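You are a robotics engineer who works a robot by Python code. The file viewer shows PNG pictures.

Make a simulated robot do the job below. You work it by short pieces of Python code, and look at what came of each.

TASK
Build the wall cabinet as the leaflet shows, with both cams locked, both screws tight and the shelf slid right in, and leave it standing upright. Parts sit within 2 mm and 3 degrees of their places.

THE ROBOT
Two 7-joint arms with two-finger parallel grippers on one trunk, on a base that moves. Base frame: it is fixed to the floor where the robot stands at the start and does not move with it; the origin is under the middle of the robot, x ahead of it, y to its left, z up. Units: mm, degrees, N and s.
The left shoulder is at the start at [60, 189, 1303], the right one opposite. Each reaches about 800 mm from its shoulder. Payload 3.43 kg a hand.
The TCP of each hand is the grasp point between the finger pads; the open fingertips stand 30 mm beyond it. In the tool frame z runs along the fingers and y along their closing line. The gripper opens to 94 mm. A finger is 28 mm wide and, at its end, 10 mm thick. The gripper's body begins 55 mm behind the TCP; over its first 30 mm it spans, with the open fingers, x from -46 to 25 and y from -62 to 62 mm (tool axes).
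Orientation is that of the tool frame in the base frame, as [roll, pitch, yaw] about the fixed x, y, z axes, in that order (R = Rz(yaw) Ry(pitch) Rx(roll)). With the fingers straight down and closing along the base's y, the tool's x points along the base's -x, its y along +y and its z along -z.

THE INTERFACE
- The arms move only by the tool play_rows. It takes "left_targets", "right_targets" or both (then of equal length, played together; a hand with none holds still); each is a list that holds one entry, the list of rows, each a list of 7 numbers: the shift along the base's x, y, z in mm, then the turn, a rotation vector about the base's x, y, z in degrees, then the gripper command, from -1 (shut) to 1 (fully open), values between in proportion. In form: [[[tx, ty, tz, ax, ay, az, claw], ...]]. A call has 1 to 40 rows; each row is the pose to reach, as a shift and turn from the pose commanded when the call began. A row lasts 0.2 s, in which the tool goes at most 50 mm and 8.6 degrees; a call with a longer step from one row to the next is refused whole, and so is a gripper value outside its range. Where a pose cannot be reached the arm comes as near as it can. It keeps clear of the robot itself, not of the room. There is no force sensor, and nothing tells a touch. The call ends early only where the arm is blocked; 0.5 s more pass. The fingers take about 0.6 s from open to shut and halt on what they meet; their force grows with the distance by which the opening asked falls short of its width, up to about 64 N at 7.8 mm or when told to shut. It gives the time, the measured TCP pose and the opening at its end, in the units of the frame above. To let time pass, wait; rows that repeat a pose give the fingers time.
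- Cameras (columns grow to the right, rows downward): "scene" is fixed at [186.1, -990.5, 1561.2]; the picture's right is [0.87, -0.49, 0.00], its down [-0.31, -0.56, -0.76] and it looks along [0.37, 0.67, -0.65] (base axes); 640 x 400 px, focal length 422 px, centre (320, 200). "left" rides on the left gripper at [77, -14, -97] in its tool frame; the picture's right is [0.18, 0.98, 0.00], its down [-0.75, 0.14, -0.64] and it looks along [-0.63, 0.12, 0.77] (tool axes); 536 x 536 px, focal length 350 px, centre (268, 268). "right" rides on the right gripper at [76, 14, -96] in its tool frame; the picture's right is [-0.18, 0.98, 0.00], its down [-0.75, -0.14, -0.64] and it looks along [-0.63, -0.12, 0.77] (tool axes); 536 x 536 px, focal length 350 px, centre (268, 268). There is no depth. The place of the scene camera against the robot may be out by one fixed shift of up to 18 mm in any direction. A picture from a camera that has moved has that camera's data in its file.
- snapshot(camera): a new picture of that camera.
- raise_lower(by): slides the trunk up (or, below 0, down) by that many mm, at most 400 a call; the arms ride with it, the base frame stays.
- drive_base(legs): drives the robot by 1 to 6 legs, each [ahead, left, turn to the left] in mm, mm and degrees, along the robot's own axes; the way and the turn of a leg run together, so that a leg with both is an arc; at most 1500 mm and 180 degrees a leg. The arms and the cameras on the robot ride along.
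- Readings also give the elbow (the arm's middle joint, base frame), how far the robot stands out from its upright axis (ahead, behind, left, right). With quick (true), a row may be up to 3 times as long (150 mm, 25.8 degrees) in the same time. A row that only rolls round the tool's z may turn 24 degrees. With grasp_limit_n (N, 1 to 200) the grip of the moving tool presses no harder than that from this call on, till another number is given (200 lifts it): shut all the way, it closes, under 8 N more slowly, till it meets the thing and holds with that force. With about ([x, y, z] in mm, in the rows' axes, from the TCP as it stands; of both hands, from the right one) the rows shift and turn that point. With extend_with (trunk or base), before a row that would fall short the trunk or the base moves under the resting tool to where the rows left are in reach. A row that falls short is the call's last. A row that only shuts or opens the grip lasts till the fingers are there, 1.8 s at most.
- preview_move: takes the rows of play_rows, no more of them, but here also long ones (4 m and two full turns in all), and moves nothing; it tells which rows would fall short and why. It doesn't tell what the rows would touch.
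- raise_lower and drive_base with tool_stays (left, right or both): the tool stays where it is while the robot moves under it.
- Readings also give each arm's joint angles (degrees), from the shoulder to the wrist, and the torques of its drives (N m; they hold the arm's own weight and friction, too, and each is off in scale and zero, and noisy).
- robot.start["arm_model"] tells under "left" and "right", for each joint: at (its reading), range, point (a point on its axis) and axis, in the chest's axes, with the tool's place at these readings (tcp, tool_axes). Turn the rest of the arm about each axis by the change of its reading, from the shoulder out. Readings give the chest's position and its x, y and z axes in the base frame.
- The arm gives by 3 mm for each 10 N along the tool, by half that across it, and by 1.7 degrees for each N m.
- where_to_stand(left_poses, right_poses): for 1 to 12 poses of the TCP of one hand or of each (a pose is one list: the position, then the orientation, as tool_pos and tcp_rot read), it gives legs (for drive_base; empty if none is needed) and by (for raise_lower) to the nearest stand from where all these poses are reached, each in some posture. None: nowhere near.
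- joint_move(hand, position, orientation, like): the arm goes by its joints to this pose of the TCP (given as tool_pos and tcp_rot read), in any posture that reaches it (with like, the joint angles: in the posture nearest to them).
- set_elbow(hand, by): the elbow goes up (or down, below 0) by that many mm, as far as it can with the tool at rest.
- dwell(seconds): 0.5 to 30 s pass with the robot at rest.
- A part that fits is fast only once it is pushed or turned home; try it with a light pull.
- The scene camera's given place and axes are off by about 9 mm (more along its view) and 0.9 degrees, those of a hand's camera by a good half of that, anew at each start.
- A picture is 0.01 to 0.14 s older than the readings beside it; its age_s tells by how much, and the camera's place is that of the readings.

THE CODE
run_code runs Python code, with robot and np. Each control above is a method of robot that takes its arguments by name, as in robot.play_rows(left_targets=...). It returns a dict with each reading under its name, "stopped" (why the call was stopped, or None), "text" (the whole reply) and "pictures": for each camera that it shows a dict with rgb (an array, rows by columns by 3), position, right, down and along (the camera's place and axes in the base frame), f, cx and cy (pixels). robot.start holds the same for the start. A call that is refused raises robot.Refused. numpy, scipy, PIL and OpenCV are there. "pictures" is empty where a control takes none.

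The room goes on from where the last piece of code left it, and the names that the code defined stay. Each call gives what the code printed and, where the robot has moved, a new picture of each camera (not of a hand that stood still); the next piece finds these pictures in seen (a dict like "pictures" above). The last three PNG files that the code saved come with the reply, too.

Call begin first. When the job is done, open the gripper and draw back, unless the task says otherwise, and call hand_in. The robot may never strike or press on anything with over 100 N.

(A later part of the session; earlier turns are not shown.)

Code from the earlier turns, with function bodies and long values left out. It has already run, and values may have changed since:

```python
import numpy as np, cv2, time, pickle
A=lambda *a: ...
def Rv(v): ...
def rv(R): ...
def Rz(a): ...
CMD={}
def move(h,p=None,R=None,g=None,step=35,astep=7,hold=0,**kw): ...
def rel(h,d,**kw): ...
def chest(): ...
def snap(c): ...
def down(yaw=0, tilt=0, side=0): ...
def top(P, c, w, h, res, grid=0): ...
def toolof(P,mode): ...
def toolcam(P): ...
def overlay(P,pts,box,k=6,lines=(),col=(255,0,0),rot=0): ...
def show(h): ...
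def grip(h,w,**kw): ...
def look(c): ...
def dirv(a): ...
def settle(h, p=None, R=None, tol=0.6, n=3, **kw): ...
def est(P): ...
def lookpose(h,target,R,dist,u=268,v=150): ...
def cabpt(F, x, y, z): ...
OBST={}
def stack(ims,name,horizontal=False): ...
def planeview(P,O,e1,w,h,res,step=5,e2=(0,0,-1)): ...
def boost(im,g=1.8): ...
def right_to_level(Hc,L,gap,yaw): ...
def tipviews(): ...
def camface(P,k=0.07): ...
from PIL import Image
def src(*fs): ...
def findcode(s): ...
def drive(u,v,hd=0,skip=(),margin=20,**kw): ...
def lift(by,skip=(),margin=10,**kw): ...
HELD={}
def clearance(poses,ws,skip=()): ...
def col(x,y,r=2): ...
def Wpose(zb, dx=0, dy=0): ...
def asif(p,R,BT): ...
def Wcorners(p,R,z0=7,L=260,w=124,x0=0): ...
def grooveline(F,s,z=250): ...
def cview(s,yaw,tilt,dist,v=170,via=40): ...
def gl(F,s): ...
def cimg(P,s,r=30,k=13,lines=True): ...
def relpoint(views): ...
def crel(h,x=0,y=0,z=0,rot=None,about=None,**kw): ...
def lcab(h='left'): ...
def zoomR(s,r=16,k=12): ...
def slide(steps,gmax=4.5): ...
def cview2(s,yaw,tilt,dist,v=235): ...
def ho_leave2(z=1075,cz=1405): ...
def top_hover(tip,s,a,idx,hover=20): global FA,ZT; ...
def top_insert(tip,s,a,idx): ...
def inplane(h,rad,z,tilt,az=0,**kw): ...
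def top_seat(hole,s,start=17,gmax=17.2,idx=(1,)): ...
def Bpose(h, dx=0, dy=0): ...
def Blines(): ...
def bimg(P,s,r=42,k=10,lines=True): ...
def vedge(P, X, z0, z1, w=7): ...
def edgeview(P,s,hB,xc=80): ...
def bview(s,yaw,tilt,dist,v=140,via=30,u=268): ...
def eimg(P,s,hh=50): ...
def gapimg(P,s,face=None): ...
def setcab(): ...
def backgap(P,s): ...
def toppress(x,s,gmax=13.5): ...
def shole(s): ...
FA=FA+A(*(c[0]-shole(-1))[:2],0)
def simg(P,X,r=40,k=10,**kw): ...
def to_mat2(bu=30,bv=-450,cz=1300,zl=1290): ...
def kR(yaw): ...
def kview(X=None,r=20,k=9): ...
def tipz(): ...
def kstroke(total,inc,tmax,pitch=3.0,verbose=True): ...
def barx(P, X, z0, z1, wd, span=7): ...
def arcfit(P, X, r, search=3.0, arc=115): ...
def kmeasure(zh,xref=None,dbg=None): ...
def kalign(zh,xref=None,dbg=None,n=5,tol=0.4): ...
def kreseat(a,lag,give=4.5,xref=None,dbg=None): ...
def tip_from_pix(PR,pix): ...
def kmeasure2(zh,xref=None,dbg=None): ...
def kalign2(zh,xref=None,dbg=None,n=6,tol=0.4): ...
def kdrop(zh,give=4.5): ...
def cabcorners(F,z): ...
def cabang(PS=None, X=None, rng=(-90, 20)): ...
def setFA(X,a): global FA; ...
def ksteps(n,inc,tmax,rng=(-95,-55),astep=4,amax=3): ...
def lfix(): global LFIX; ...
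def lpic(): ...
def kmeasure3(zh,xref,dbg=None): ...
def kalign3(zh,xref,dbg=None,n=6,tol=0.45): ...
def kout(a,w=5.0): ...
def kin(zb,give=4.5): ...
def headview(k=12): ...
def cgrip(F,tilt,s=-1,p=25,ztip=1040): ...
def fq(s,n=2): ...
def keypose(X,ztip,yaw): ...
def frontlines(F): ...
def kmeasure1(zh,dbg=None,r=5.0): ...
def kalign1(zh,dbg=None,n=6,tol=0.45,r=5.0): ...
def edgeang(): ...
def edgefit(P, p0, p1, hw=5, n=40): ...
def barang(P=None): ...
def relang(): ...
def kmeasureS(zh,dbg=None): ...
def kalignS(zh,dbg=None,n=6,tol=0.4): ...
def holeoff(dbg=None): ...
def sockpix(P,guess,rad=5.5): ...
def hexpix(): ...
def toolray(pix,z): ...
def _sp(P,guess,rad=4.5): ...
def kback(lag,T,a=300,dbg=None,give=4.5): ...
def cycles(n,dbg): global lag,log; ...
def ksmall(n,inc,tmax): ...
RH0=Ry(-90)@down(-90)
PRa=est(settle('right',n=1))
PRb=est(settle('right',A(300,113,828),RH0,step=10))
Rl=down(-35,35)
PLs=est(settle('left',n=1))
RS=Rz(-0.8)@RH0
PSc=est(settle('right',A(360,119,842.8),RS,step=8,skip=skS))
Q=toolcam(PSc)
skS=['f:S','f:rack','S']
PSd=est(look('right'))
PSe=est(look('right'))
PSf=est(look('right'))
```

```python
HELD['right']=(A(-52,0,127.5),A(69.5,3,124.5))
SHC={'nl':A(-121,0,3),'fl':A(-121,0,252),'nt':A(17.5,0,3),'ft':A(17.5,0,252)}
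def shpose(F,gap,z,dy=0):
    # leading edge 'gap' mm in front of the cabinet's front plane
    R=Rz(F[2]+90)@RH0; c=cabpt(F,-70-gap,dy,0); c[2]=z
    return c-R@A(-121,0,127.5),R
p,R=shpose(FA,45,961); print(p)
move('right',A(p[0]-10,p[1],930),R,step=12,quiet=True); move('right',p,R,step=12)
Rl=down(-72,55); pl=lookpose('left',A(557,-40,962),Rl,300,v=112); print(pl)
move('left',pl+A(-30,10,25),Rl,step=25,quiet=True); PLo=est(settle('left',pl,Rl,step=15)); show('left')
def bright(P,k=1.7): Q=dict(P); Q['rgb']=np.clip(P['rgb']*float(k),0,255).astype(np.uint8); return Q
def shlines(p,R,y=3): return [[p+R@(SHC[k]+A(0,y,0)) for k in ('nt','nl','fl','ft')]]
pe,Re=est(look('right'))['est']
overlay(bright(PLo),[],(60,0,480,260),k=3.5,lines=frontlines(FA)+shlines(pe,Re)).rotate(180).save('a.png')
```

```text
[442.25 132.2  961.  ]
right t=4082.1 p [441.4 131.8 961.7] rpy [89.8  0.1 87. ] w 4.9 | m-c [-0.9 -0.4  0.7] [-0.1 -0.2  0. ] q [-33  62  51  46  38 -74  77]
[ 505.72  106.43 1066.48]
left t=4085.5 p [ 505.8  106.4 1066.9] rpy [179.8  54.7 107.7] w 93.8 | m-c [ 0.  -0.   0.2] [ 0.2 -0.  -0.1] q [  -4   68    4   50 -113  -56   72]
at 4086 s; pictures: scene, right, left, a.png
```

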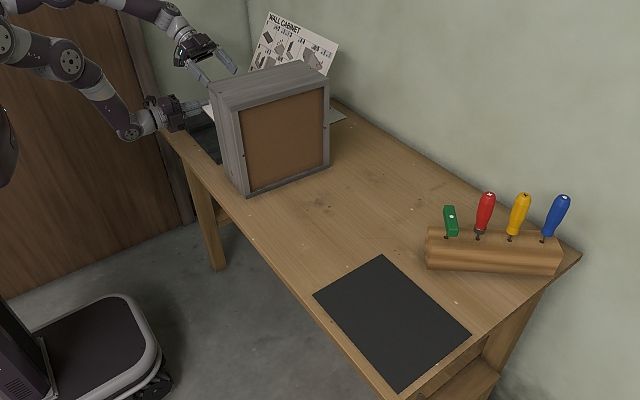

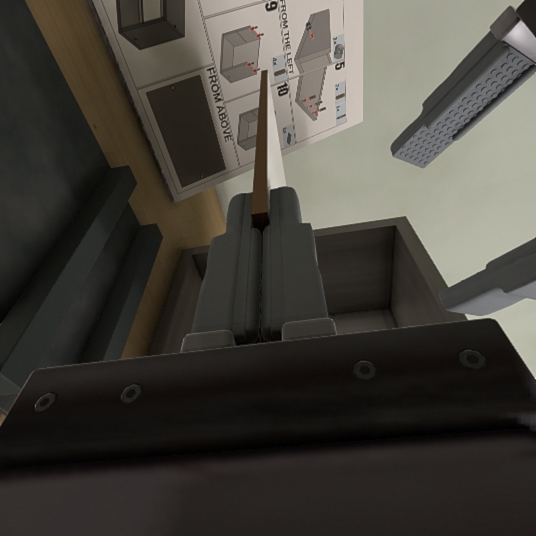

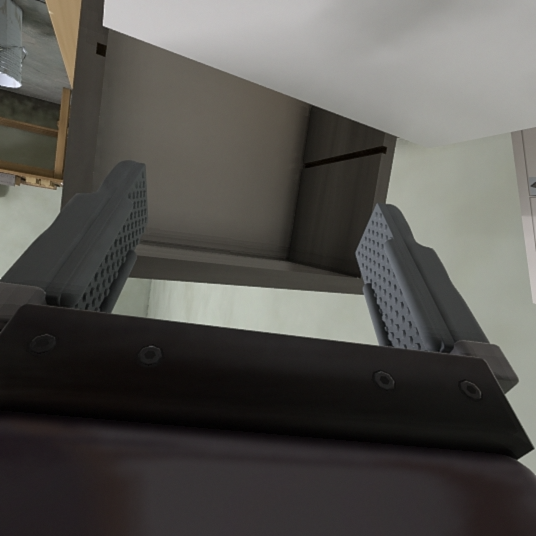

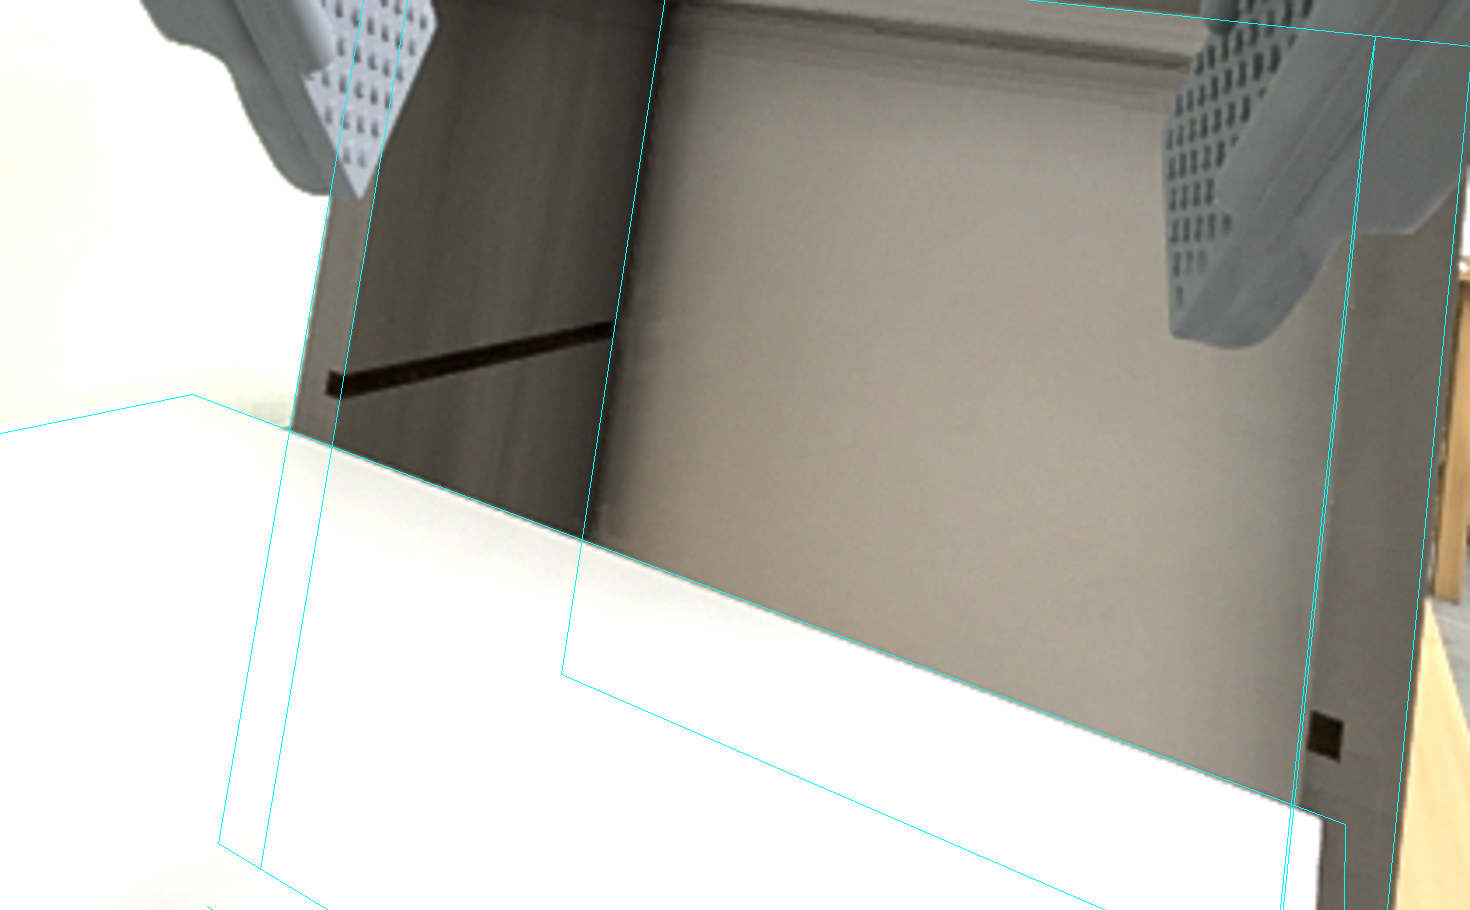

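```python
Rl2=down(-72,66); pl2=lookpose('left',A(557,-40,962),Rl2,300,v=112); print(pl2)
PLp=est(settle('left',pl2,Rl2,step=12)); show('left')
def notchviews(P,F,w=44,h=30,res=0.08,k=1.6):
    out=[]
    for s in (1,-1):
        O=cabpt(F,-70,119*s,0); O[2]=961; out.append(Image.fromarray(planeview(bright(P,k),O,dirv(F[2]-90),w,h,res)))
    return out
a=notchviews(PLo,FA); b=notchviews(PLp,FA); stack(a,'a1.png',True); stack(b,'a2.png',True)
stack([Image.open('a1.png'),Image.open('a2.png')],'a.png')
stack([top(P,A(565,10,964),100,290,0.25,10) for P in (PLo,PLp)],'b.png',True)
overlay(PLp,[],(60,0,480,260),k=3.5).rotate(180).save('c.png')
```

```text
[ 500.44  122.68 1034.96]
left t=4088.0 p [ 499.4  122.  1034.3] rpy [-179.7   66.1  108.3] w 93.8 | m-c [-0.6 -0.4 -0.4] [-0.1  0.   0.1] q [ -1  72   8  50 -98 -62  56]
at 4088 s; pictures: scene, left, a.png, b.png, c.png
```

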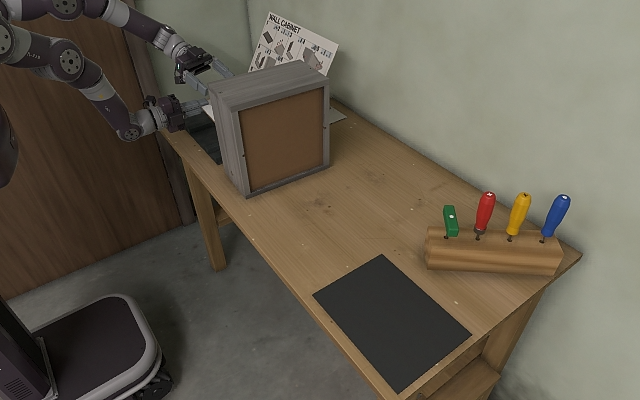

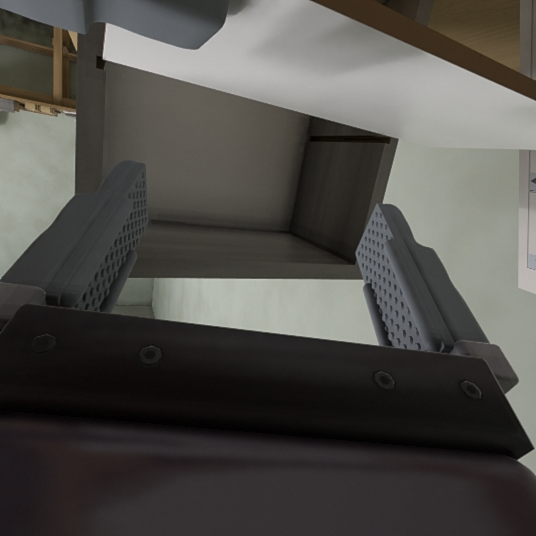

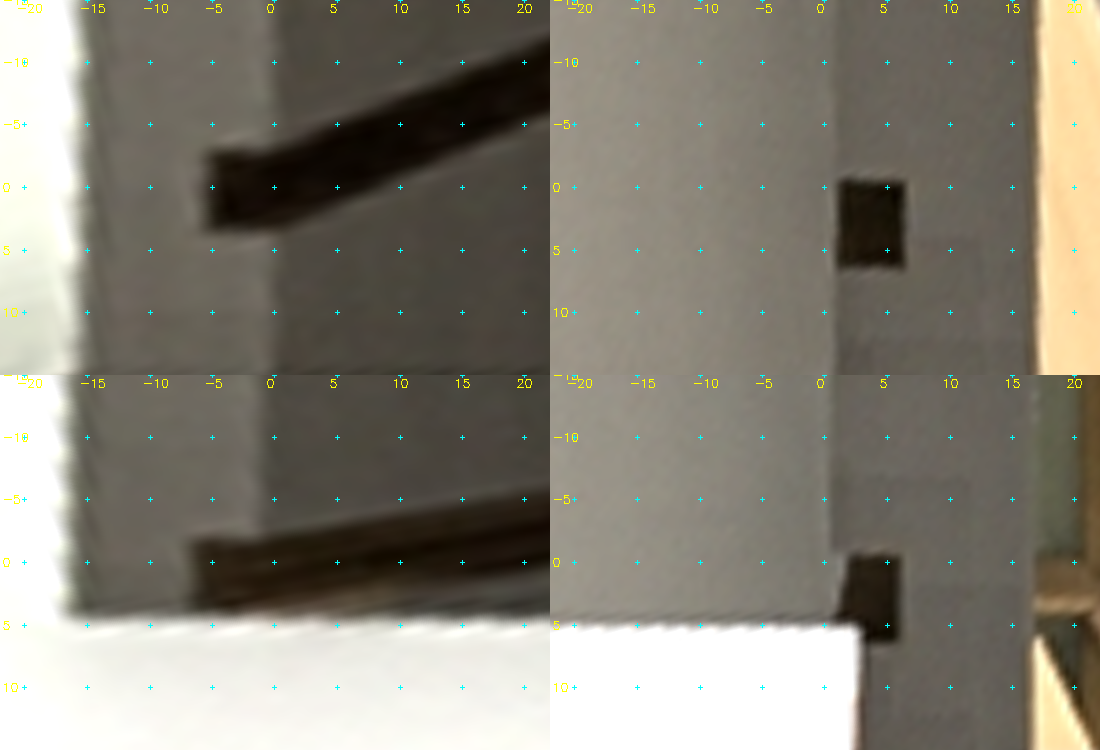

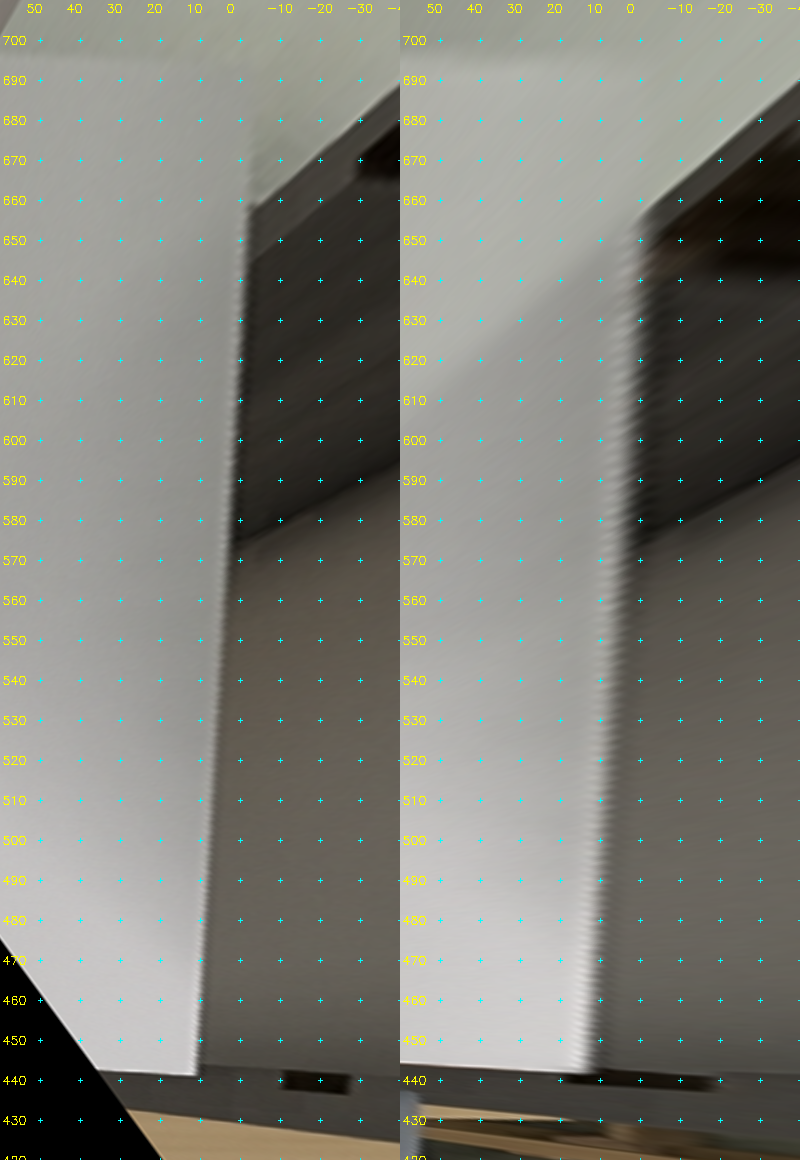

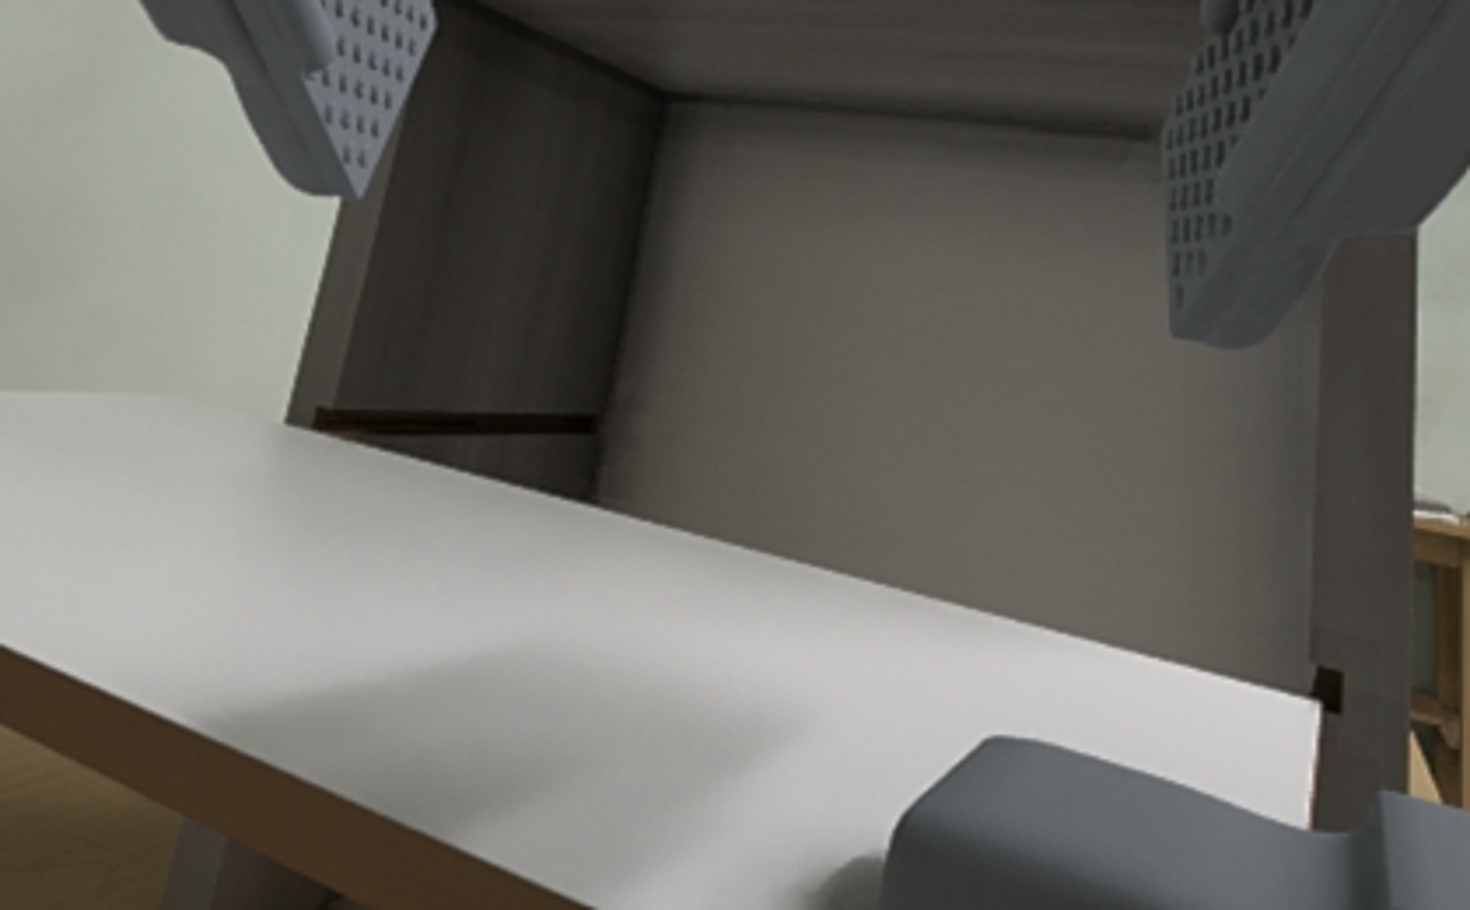

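```python
skI=['held:side','held:side2','held:back','held:top','held:A']
p,R=shpose(FA,8,958.3,dy=-2.9); move('right',p+dirv(FA[2]+180)*14,R,step=8,quiet=True,skip=skI); move('right',p,R,step=4,free=False,skip=skI)
PLp=est(look('left')); b=notchviews(PLp,FA,k=1.2)
PLo=est(settle('left',pl,Rl,step=12)); a=notchviews(PLo,FA,k=1.2)
stack(a,'a1.png',True); stack(b,'a2.png',True); stack([Image.open('a1.png'),Image.open('a2.png')],'a.png')
```

```text
right t=4090.5 p [439.2  96.2 958.8] rpy [90.  -0.1 87. ] w 4.9 | m-c [1.7 0.8 0.5] [ 0.1 -0.  -0. ] q [-28  60  55  49  33 -76  81]
at 4092 s; pictures: scene, right, left, a1.png, a2.png, a.png
```

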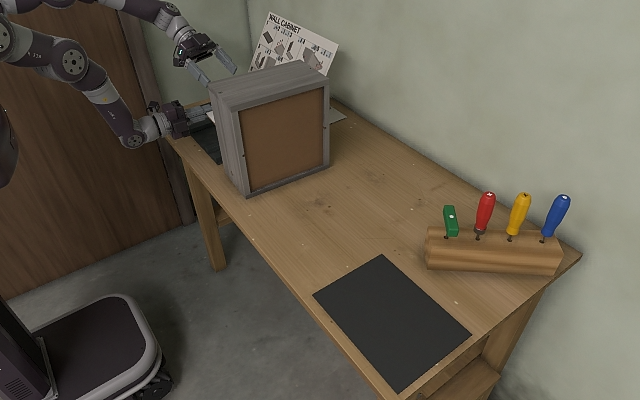

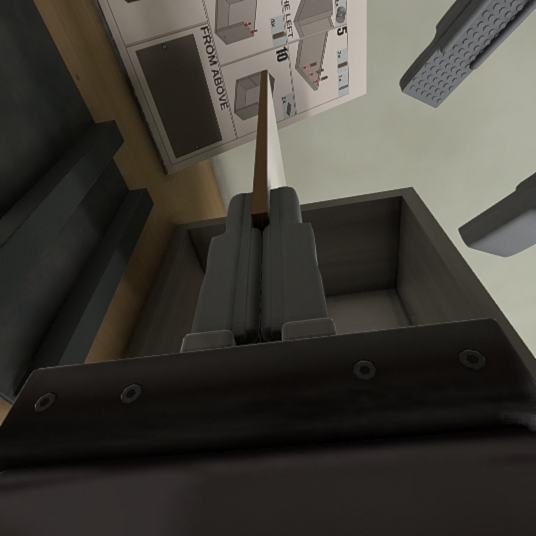

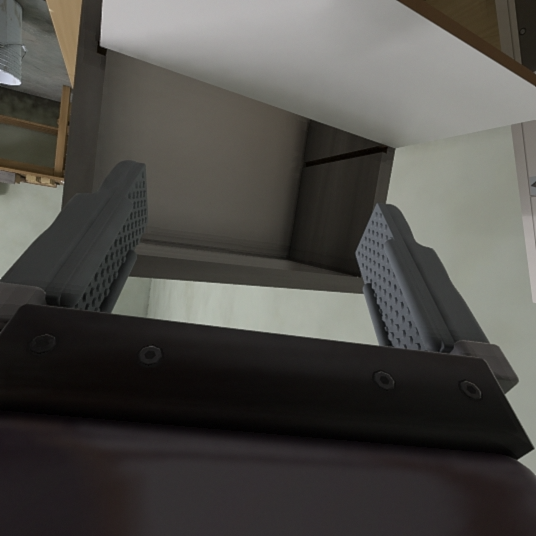

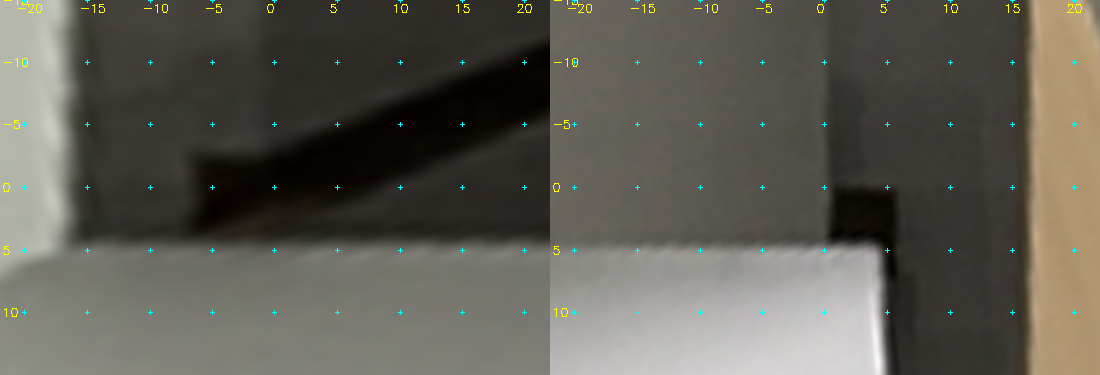

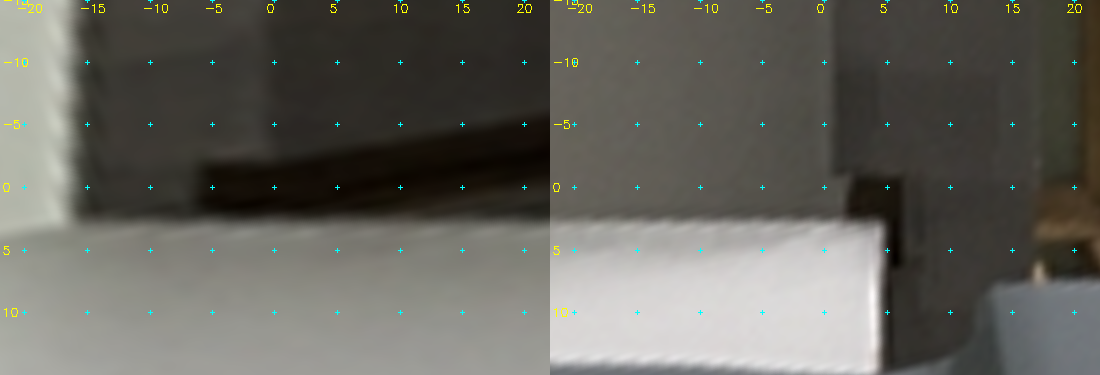

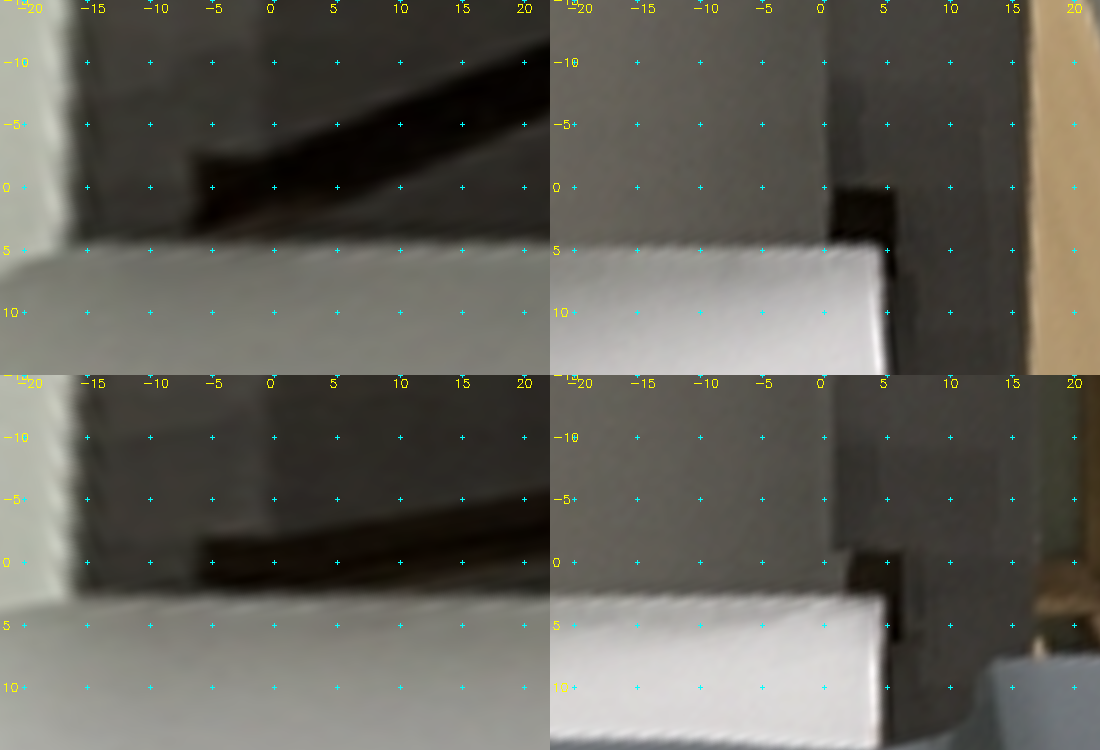

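```python
def shrel(inn=0,lat=0,up=0,yaw=0,roll=0,about='nl',step=2,**kw):
    # inn: into the cabinet; lat: toward the far side; yaw>0: far end goes in; roll>0: far end rises
    p,R=CMD['right']; c=p+R@SHC[about]; e=dirv(FA[2]+90); n=dirv(FA[2]); Q=Rz(-yaw)@Rv(n*roll)
    c2=c+n*inn+e*lat+A(0,0,up); move('right',c2+Q@(p-c),Q@R,quiet=True,free=False,step=step,astep=0.4,tol=20,skip=skI+['f:side','f:side2'],**kw)
print(Rv(dirv(FA[2])*1)@dirv(FA[2]+90))
def twoviews(name='a.png',k=1.2):
    global PLo,PLp
    first=CMD['left'][0][2]>1050
    if first: PLo=est(look('left')); PLp=est(settle('left',pl2,Rl2,step=12))
    else: PLp=est(look('left')); PLo=est(settle('left',pl,Rl,step=12))
    a=notchviews(PLo,FA,k=k); b=notchviews(PLp,FA,k=k); W=Image.new('RGB',(2*a[0].width,2*a[0].height))
    for i,im in enumerate(a+b): W.paste(im,((i%2)*im.width,(i//2)*im.height))
    W.save(name)
shrel(inn=1,lat=-1.3,up=2.2,yaw=0.7,roll=0.1); show('right'); twoviews(); print(PLo['position'],PLp['position'])
```

```text
[ 1.   -0.05  0.02]
right t=4093.3 p [439.1  94.  960.6] rpy [90.  -0.2 86.5] w 4.9 | m-c [ 1.5 -0.4  0.1] [0.2 0.1 0.2] q [-28  59  55  49  34 -76  81]
[ 457.28  227.03 1060.05] [ 452.64  238.79 1003.57]
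at 4095 s; pictures: scene, left, a.png
```

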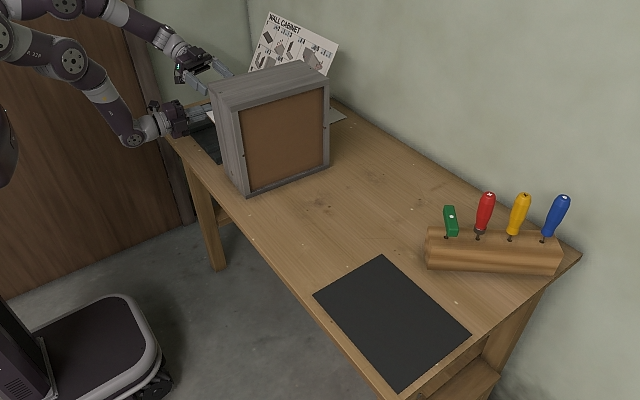

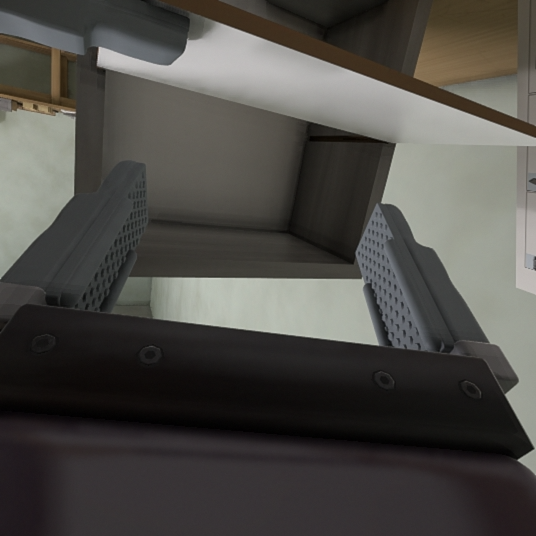

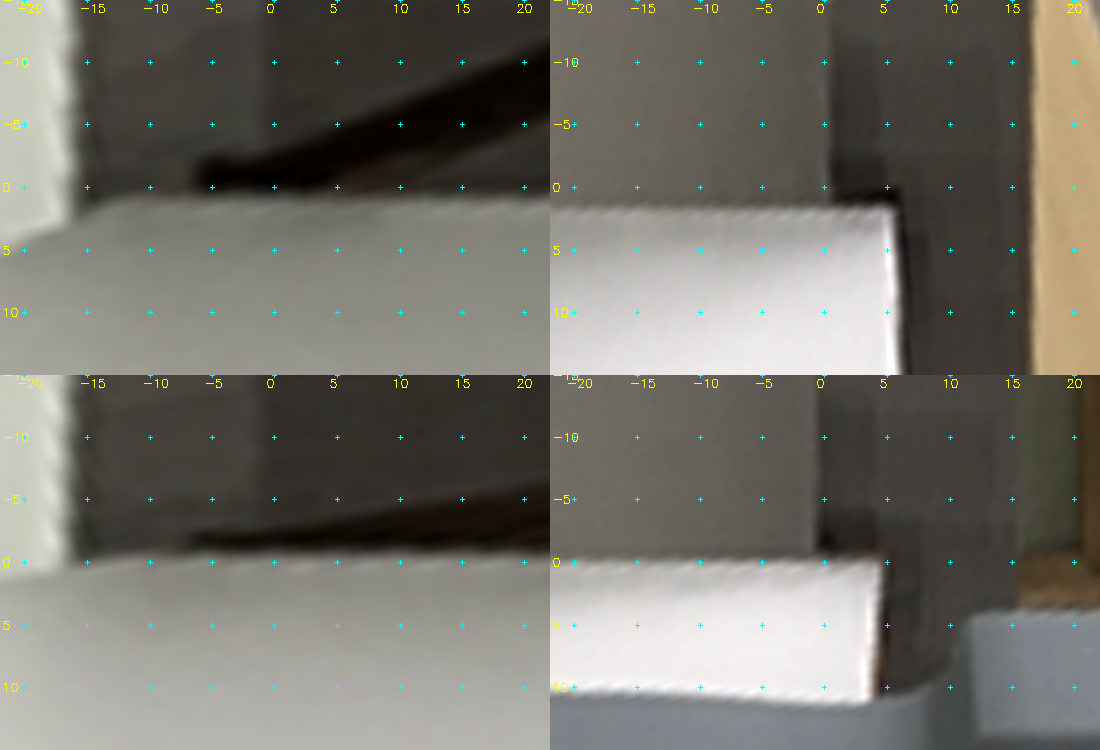

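```python
shrel(inn=2.5,up=-0.3,yaw=0.7); show('right'); twoviews()
```

```text
right t=4096.3 p [439.2  91.4 961.5] rpy [90.  -0.2 85.9] w 4.9 | m-c [ 0.3 -0.4  1.3] [0.2 0.1 0.3] q [-28  59  55  49  35 -76  81]
at 4098 s; pictures: scene, left, a.png
```

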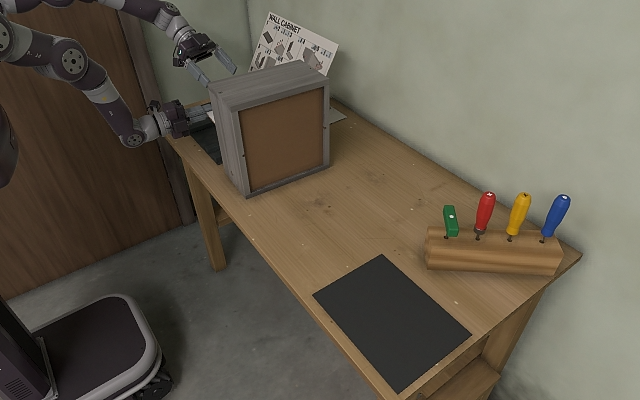

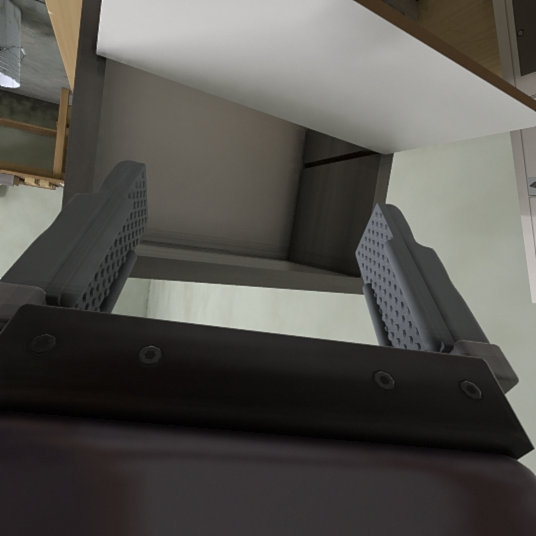

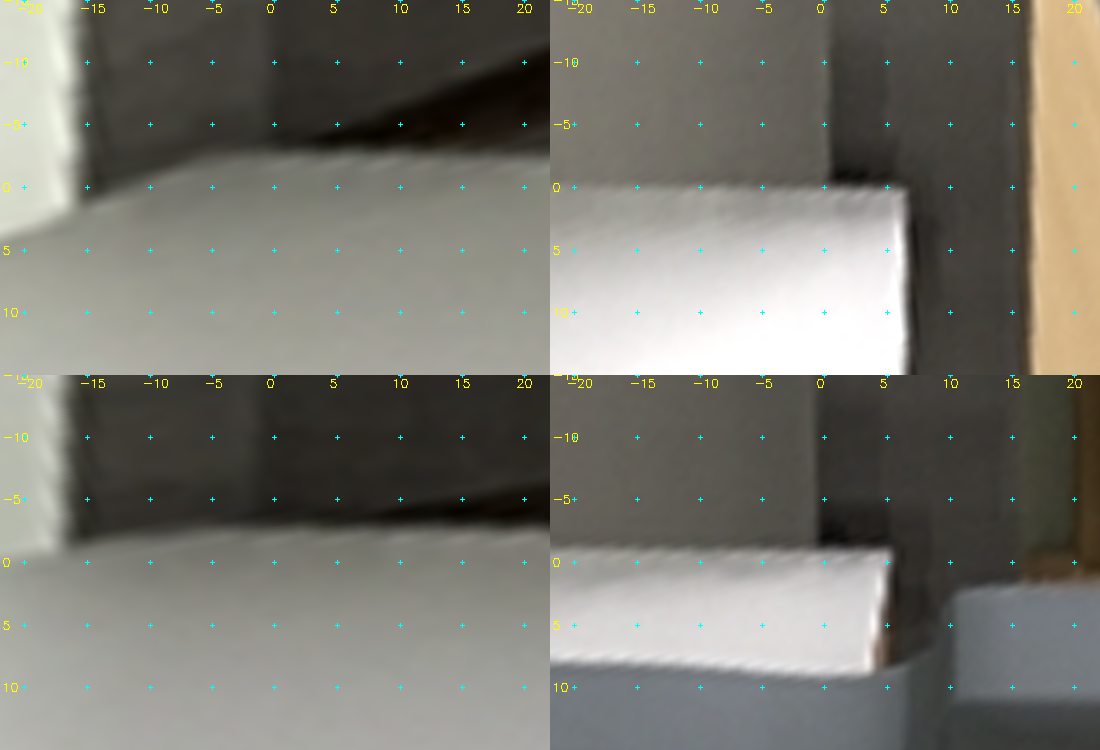

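```python
shrel(lat=1.1,up=-1.3); show('right')
def oneview(name='a.png',k=1.3):
    P=est(look('left')); stack(notchviews(P,FA,k=k,res=0.06),name,True); return P
P=oneview()
```

```text
right t=4098.5 p [440.4  91.3 958.6] rpy [89.8 -0.1 85.8] w 4.9 | m-c [ 0.4 -0.5 -0.3] [ 0.1 -0.1  0.2] q [-28  60  54  49  35 -76  81]
at 4099 s; pictures: scene, a.png
```

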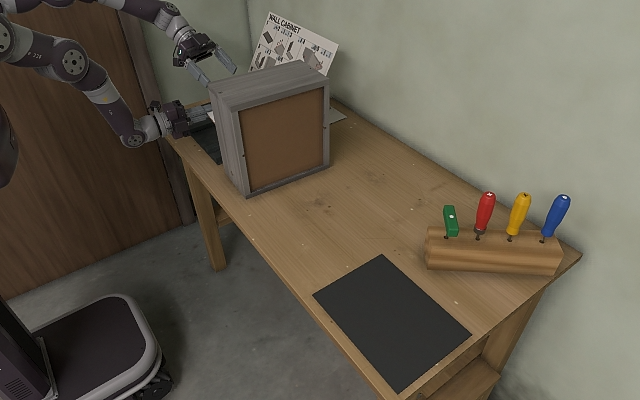

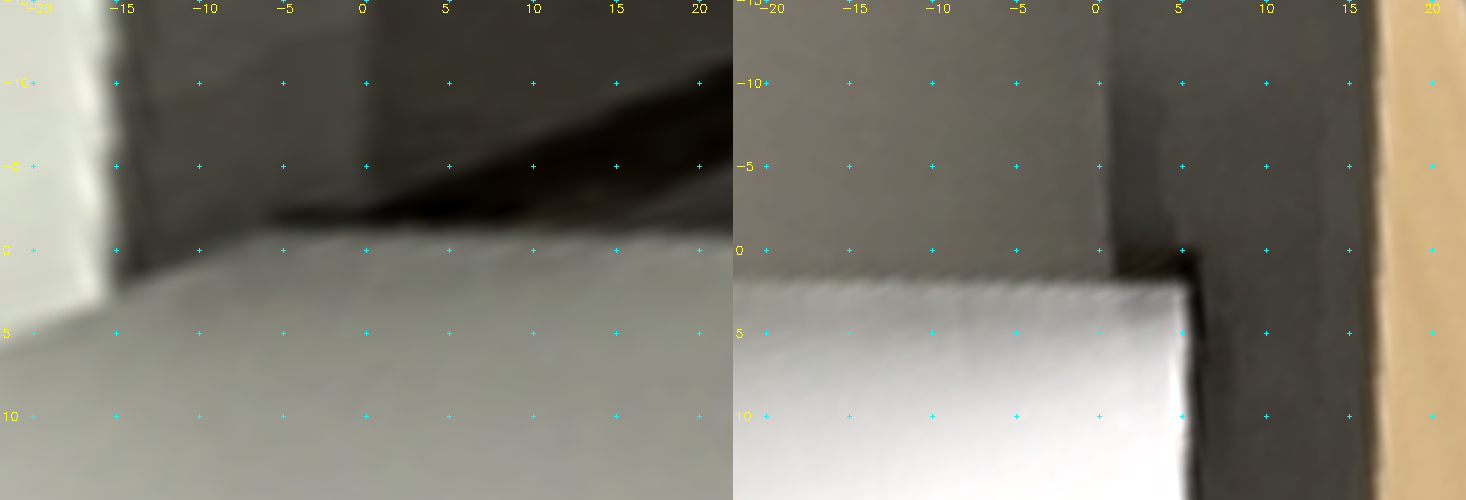

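```python
ims=[]
for i in range(2):
    shrel(inn=2.0,up=0.25 if i==0 else 0,step=1); show('right'); P=est(look('left')); v=notchviews(P,FA,k=1.3,res=0.07,h=24); stack(v,'t%d.png'%i,True); ims.append(Image.open('t%d.png'%i).copy())
stack(ims,'a.png')
```

```text
right t=4099.3 p [440.4  89.7 960.2] rpy [90.  -0.2 85.8] w 4.9 | m-c [ 0.5 -0.1  1.1] [0.2 0.1 0.2] q [-28  59  55  49  34 -76  81]
right t=4100.1 p [440.9  88.  960.6] rpy [89.9 -0.2 85.7] w 4.9 | m-c [1.1 0.2 1.5] [ 0.2 -0.   0.1] q [-28  59  55  49  34 -76  81]
at 4100 s; pictures: scene, right, t0.png, t1.png, a.png
```

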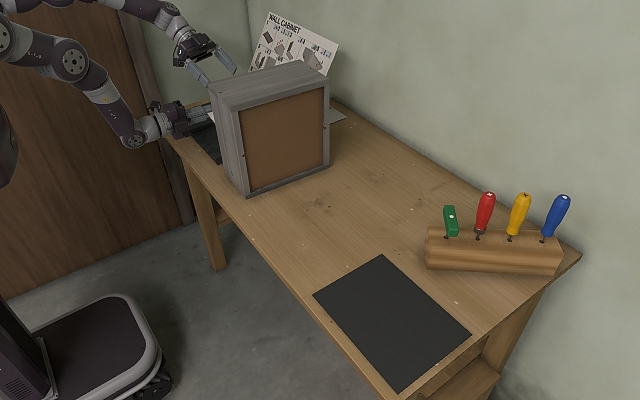

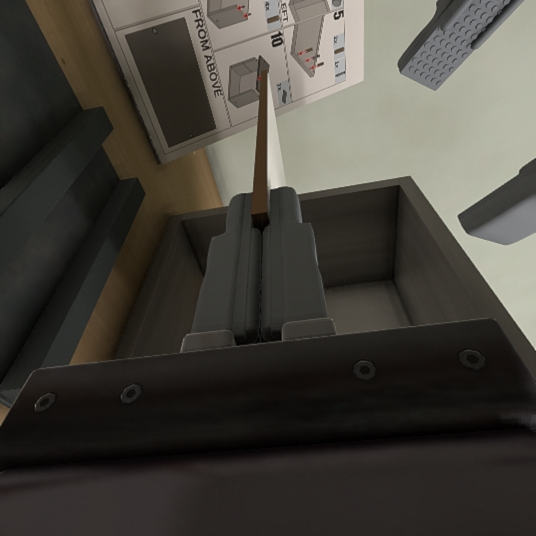

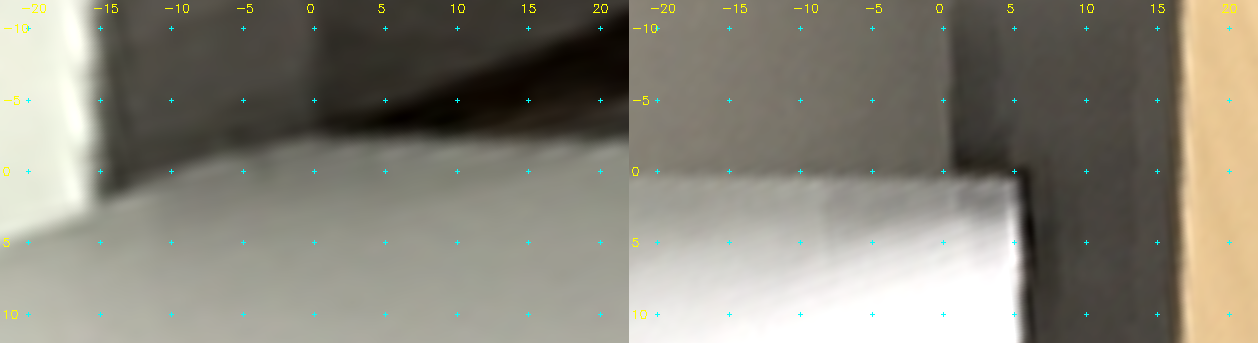

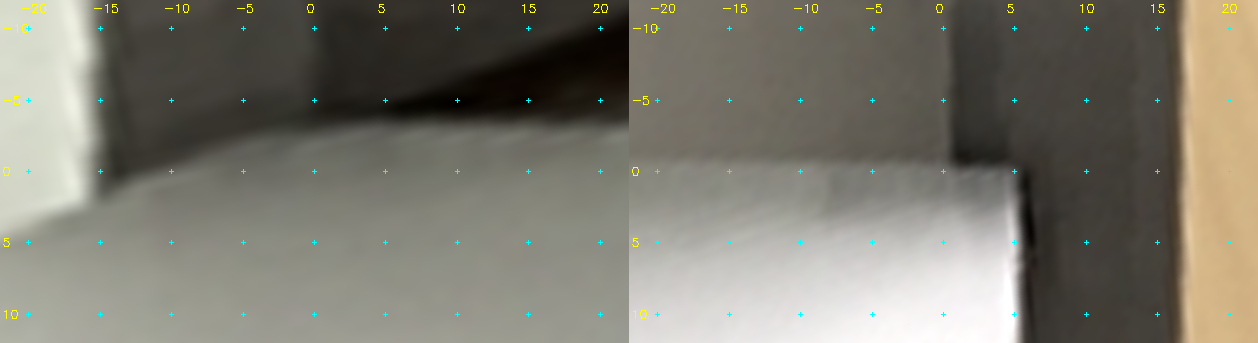

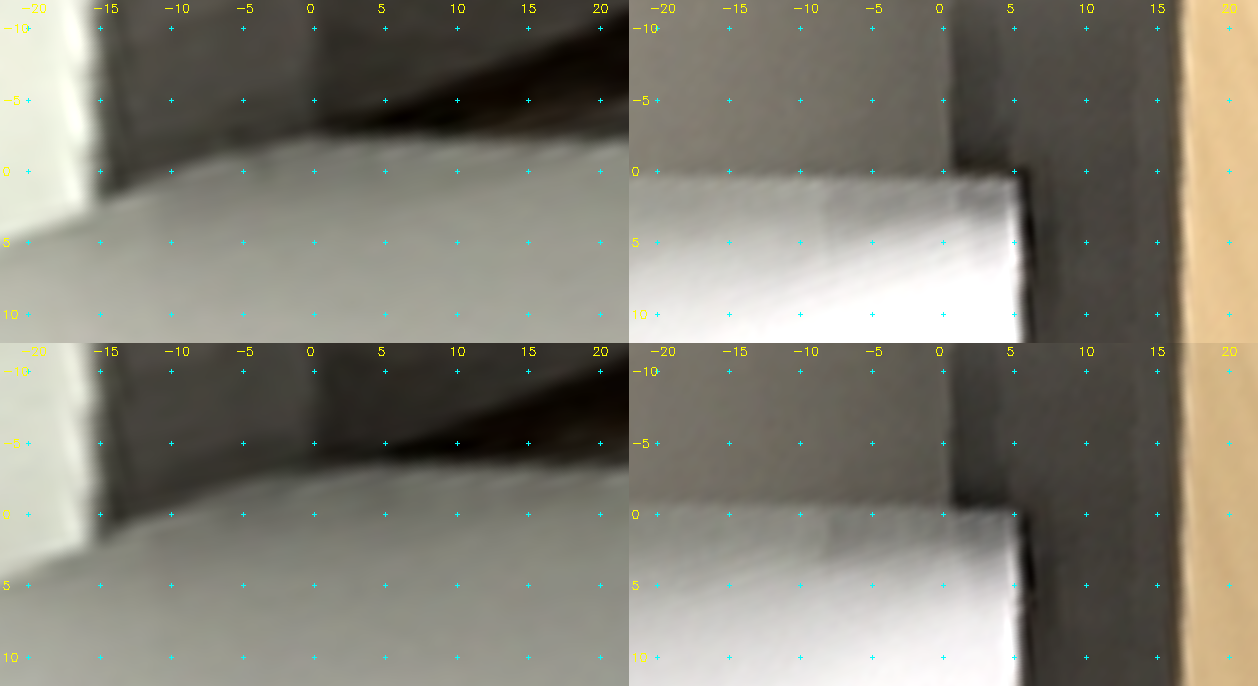

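```python
def cabedges():
    P=look('left'); a=edgefit(P,(392,165),(386,200),hw=6,n=12); b=edgefit(P,(190,284),(340,292),hw=7,n=25); c=edgefit(P,(74,100),(66,170),hw=6,n=15)
    return A(np.median(a[:,0]+0.17*a[:,1]),np.median(b[:,1]-0.055*b[:,0]),np.median(c[:,0]+0.115*c[:,1]))
E0=cabedges(); print(E0)
FA[2]=-94.2
for s in (3,4,6,8):
    shrel(inn=s,up=-0.15,step=1.5); m,Rm=toolof(snap('right'),'avg'); dE=cabedges()-E0
    print(s,'m-c',(m-CMD['right'][0]).round(1),rv(Rm@CMD['right'][1].T).round(1),'cab px',dE.round(2))
    if np.abs(dE).max()>0.8: break
overlay(bright(look('left'),1.3),[],(40,0,480,310),k=3).rotate(180).save('a.png')
```

```text
[419.21 272.22  79.69]
3 m-c [0.7 0.  0.8] [ 0.2 -0.   0.1] cab px [-0.05  0.2   0.  ]
4 m-c [0.2 0.6 0.7] [ 0.2 -0.1  0.2] cab px [0.  0.1 0. ]
6 m-c [1.6 0.2 1. ] [ 0.1 -0.1  0.2] cab px [ 0.   -0.09  0.  ]
8 m-c [0.6 0.1 1.4] [-0.  -0.1  0.2] cab px [0.04 0.   0.  ]
at 4105 s; pictures: scene, right, a.png
```

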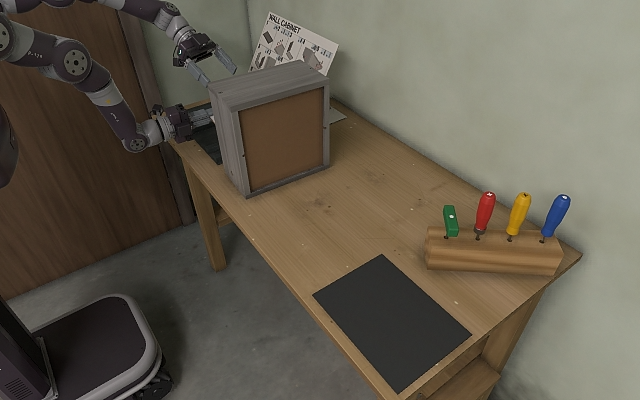

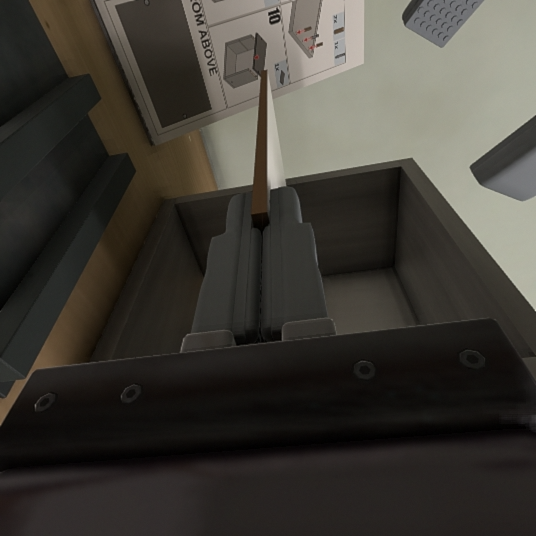

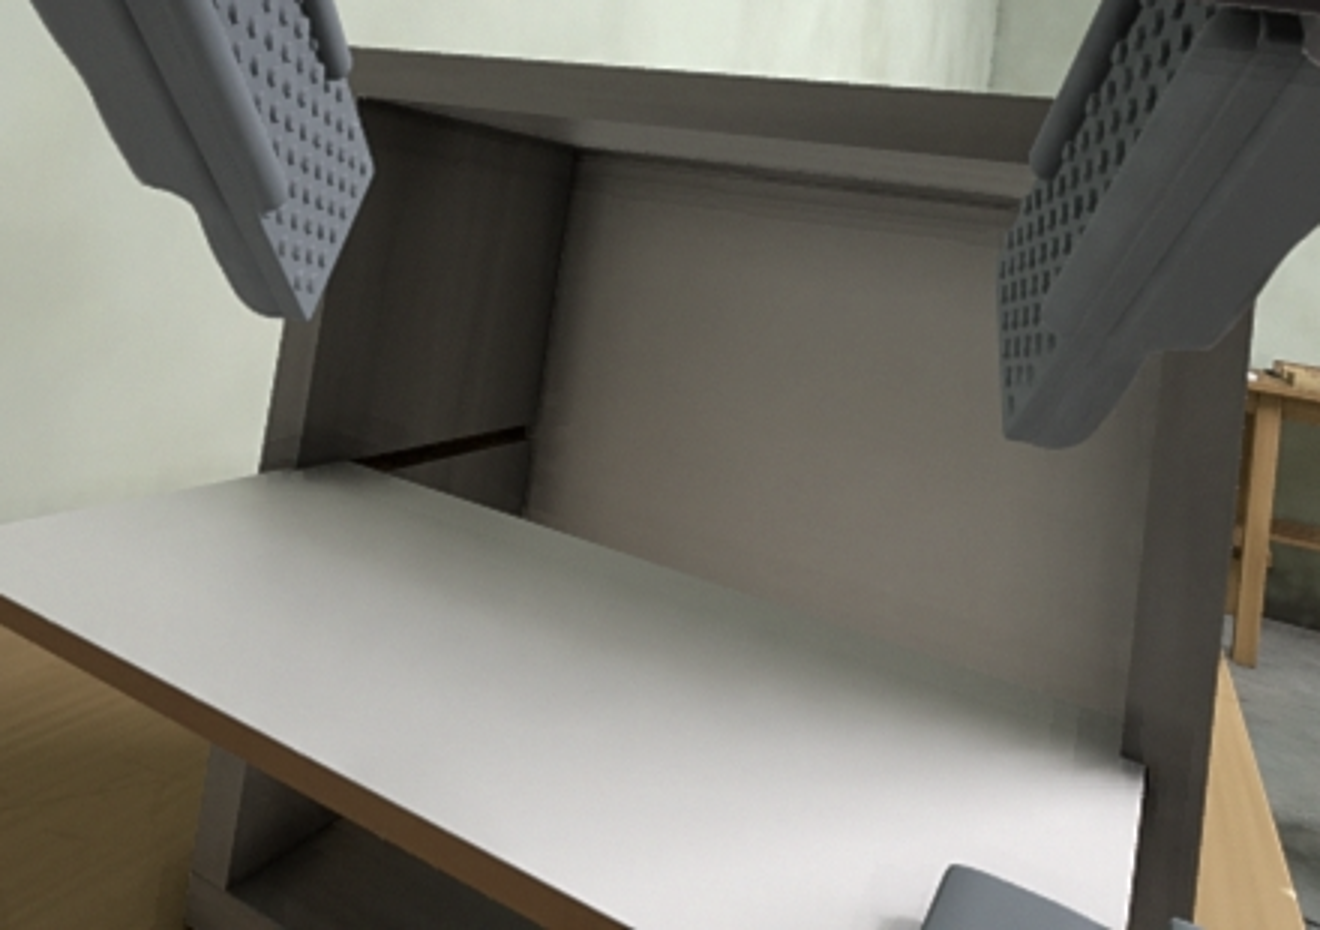

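```python
for s in (10,12,12,12,13,13):
    shrel(inn=s,step=2.5); m,Rm=toolof(snap('right'),'avg'); dE=cabedges()-E0
    print(s,'m-c',(m-CMD['right'][0]).round(1),rv(Rm@CMD['right'][1].T).round(1),'cab px',dE.round(2))
    if np.abs(dE[:2]).max()>0.8: break
overlay(bright(look('left'),1.3),[],(40,0,480,310),k=3).rotate(180).save('a.png')
```

```text
10 m-c [1.2 0.6 0.8] [-0.  -0.1  0.1] cab px [ 0.09 -0.19 -0.  ]
12 m-c [0.5 1.9 0.8] [ 0.1 -0.1  0.2] cab px [-0.1 -1.   0. ]
at 4107 s; pictures: scene, right, a.png
```

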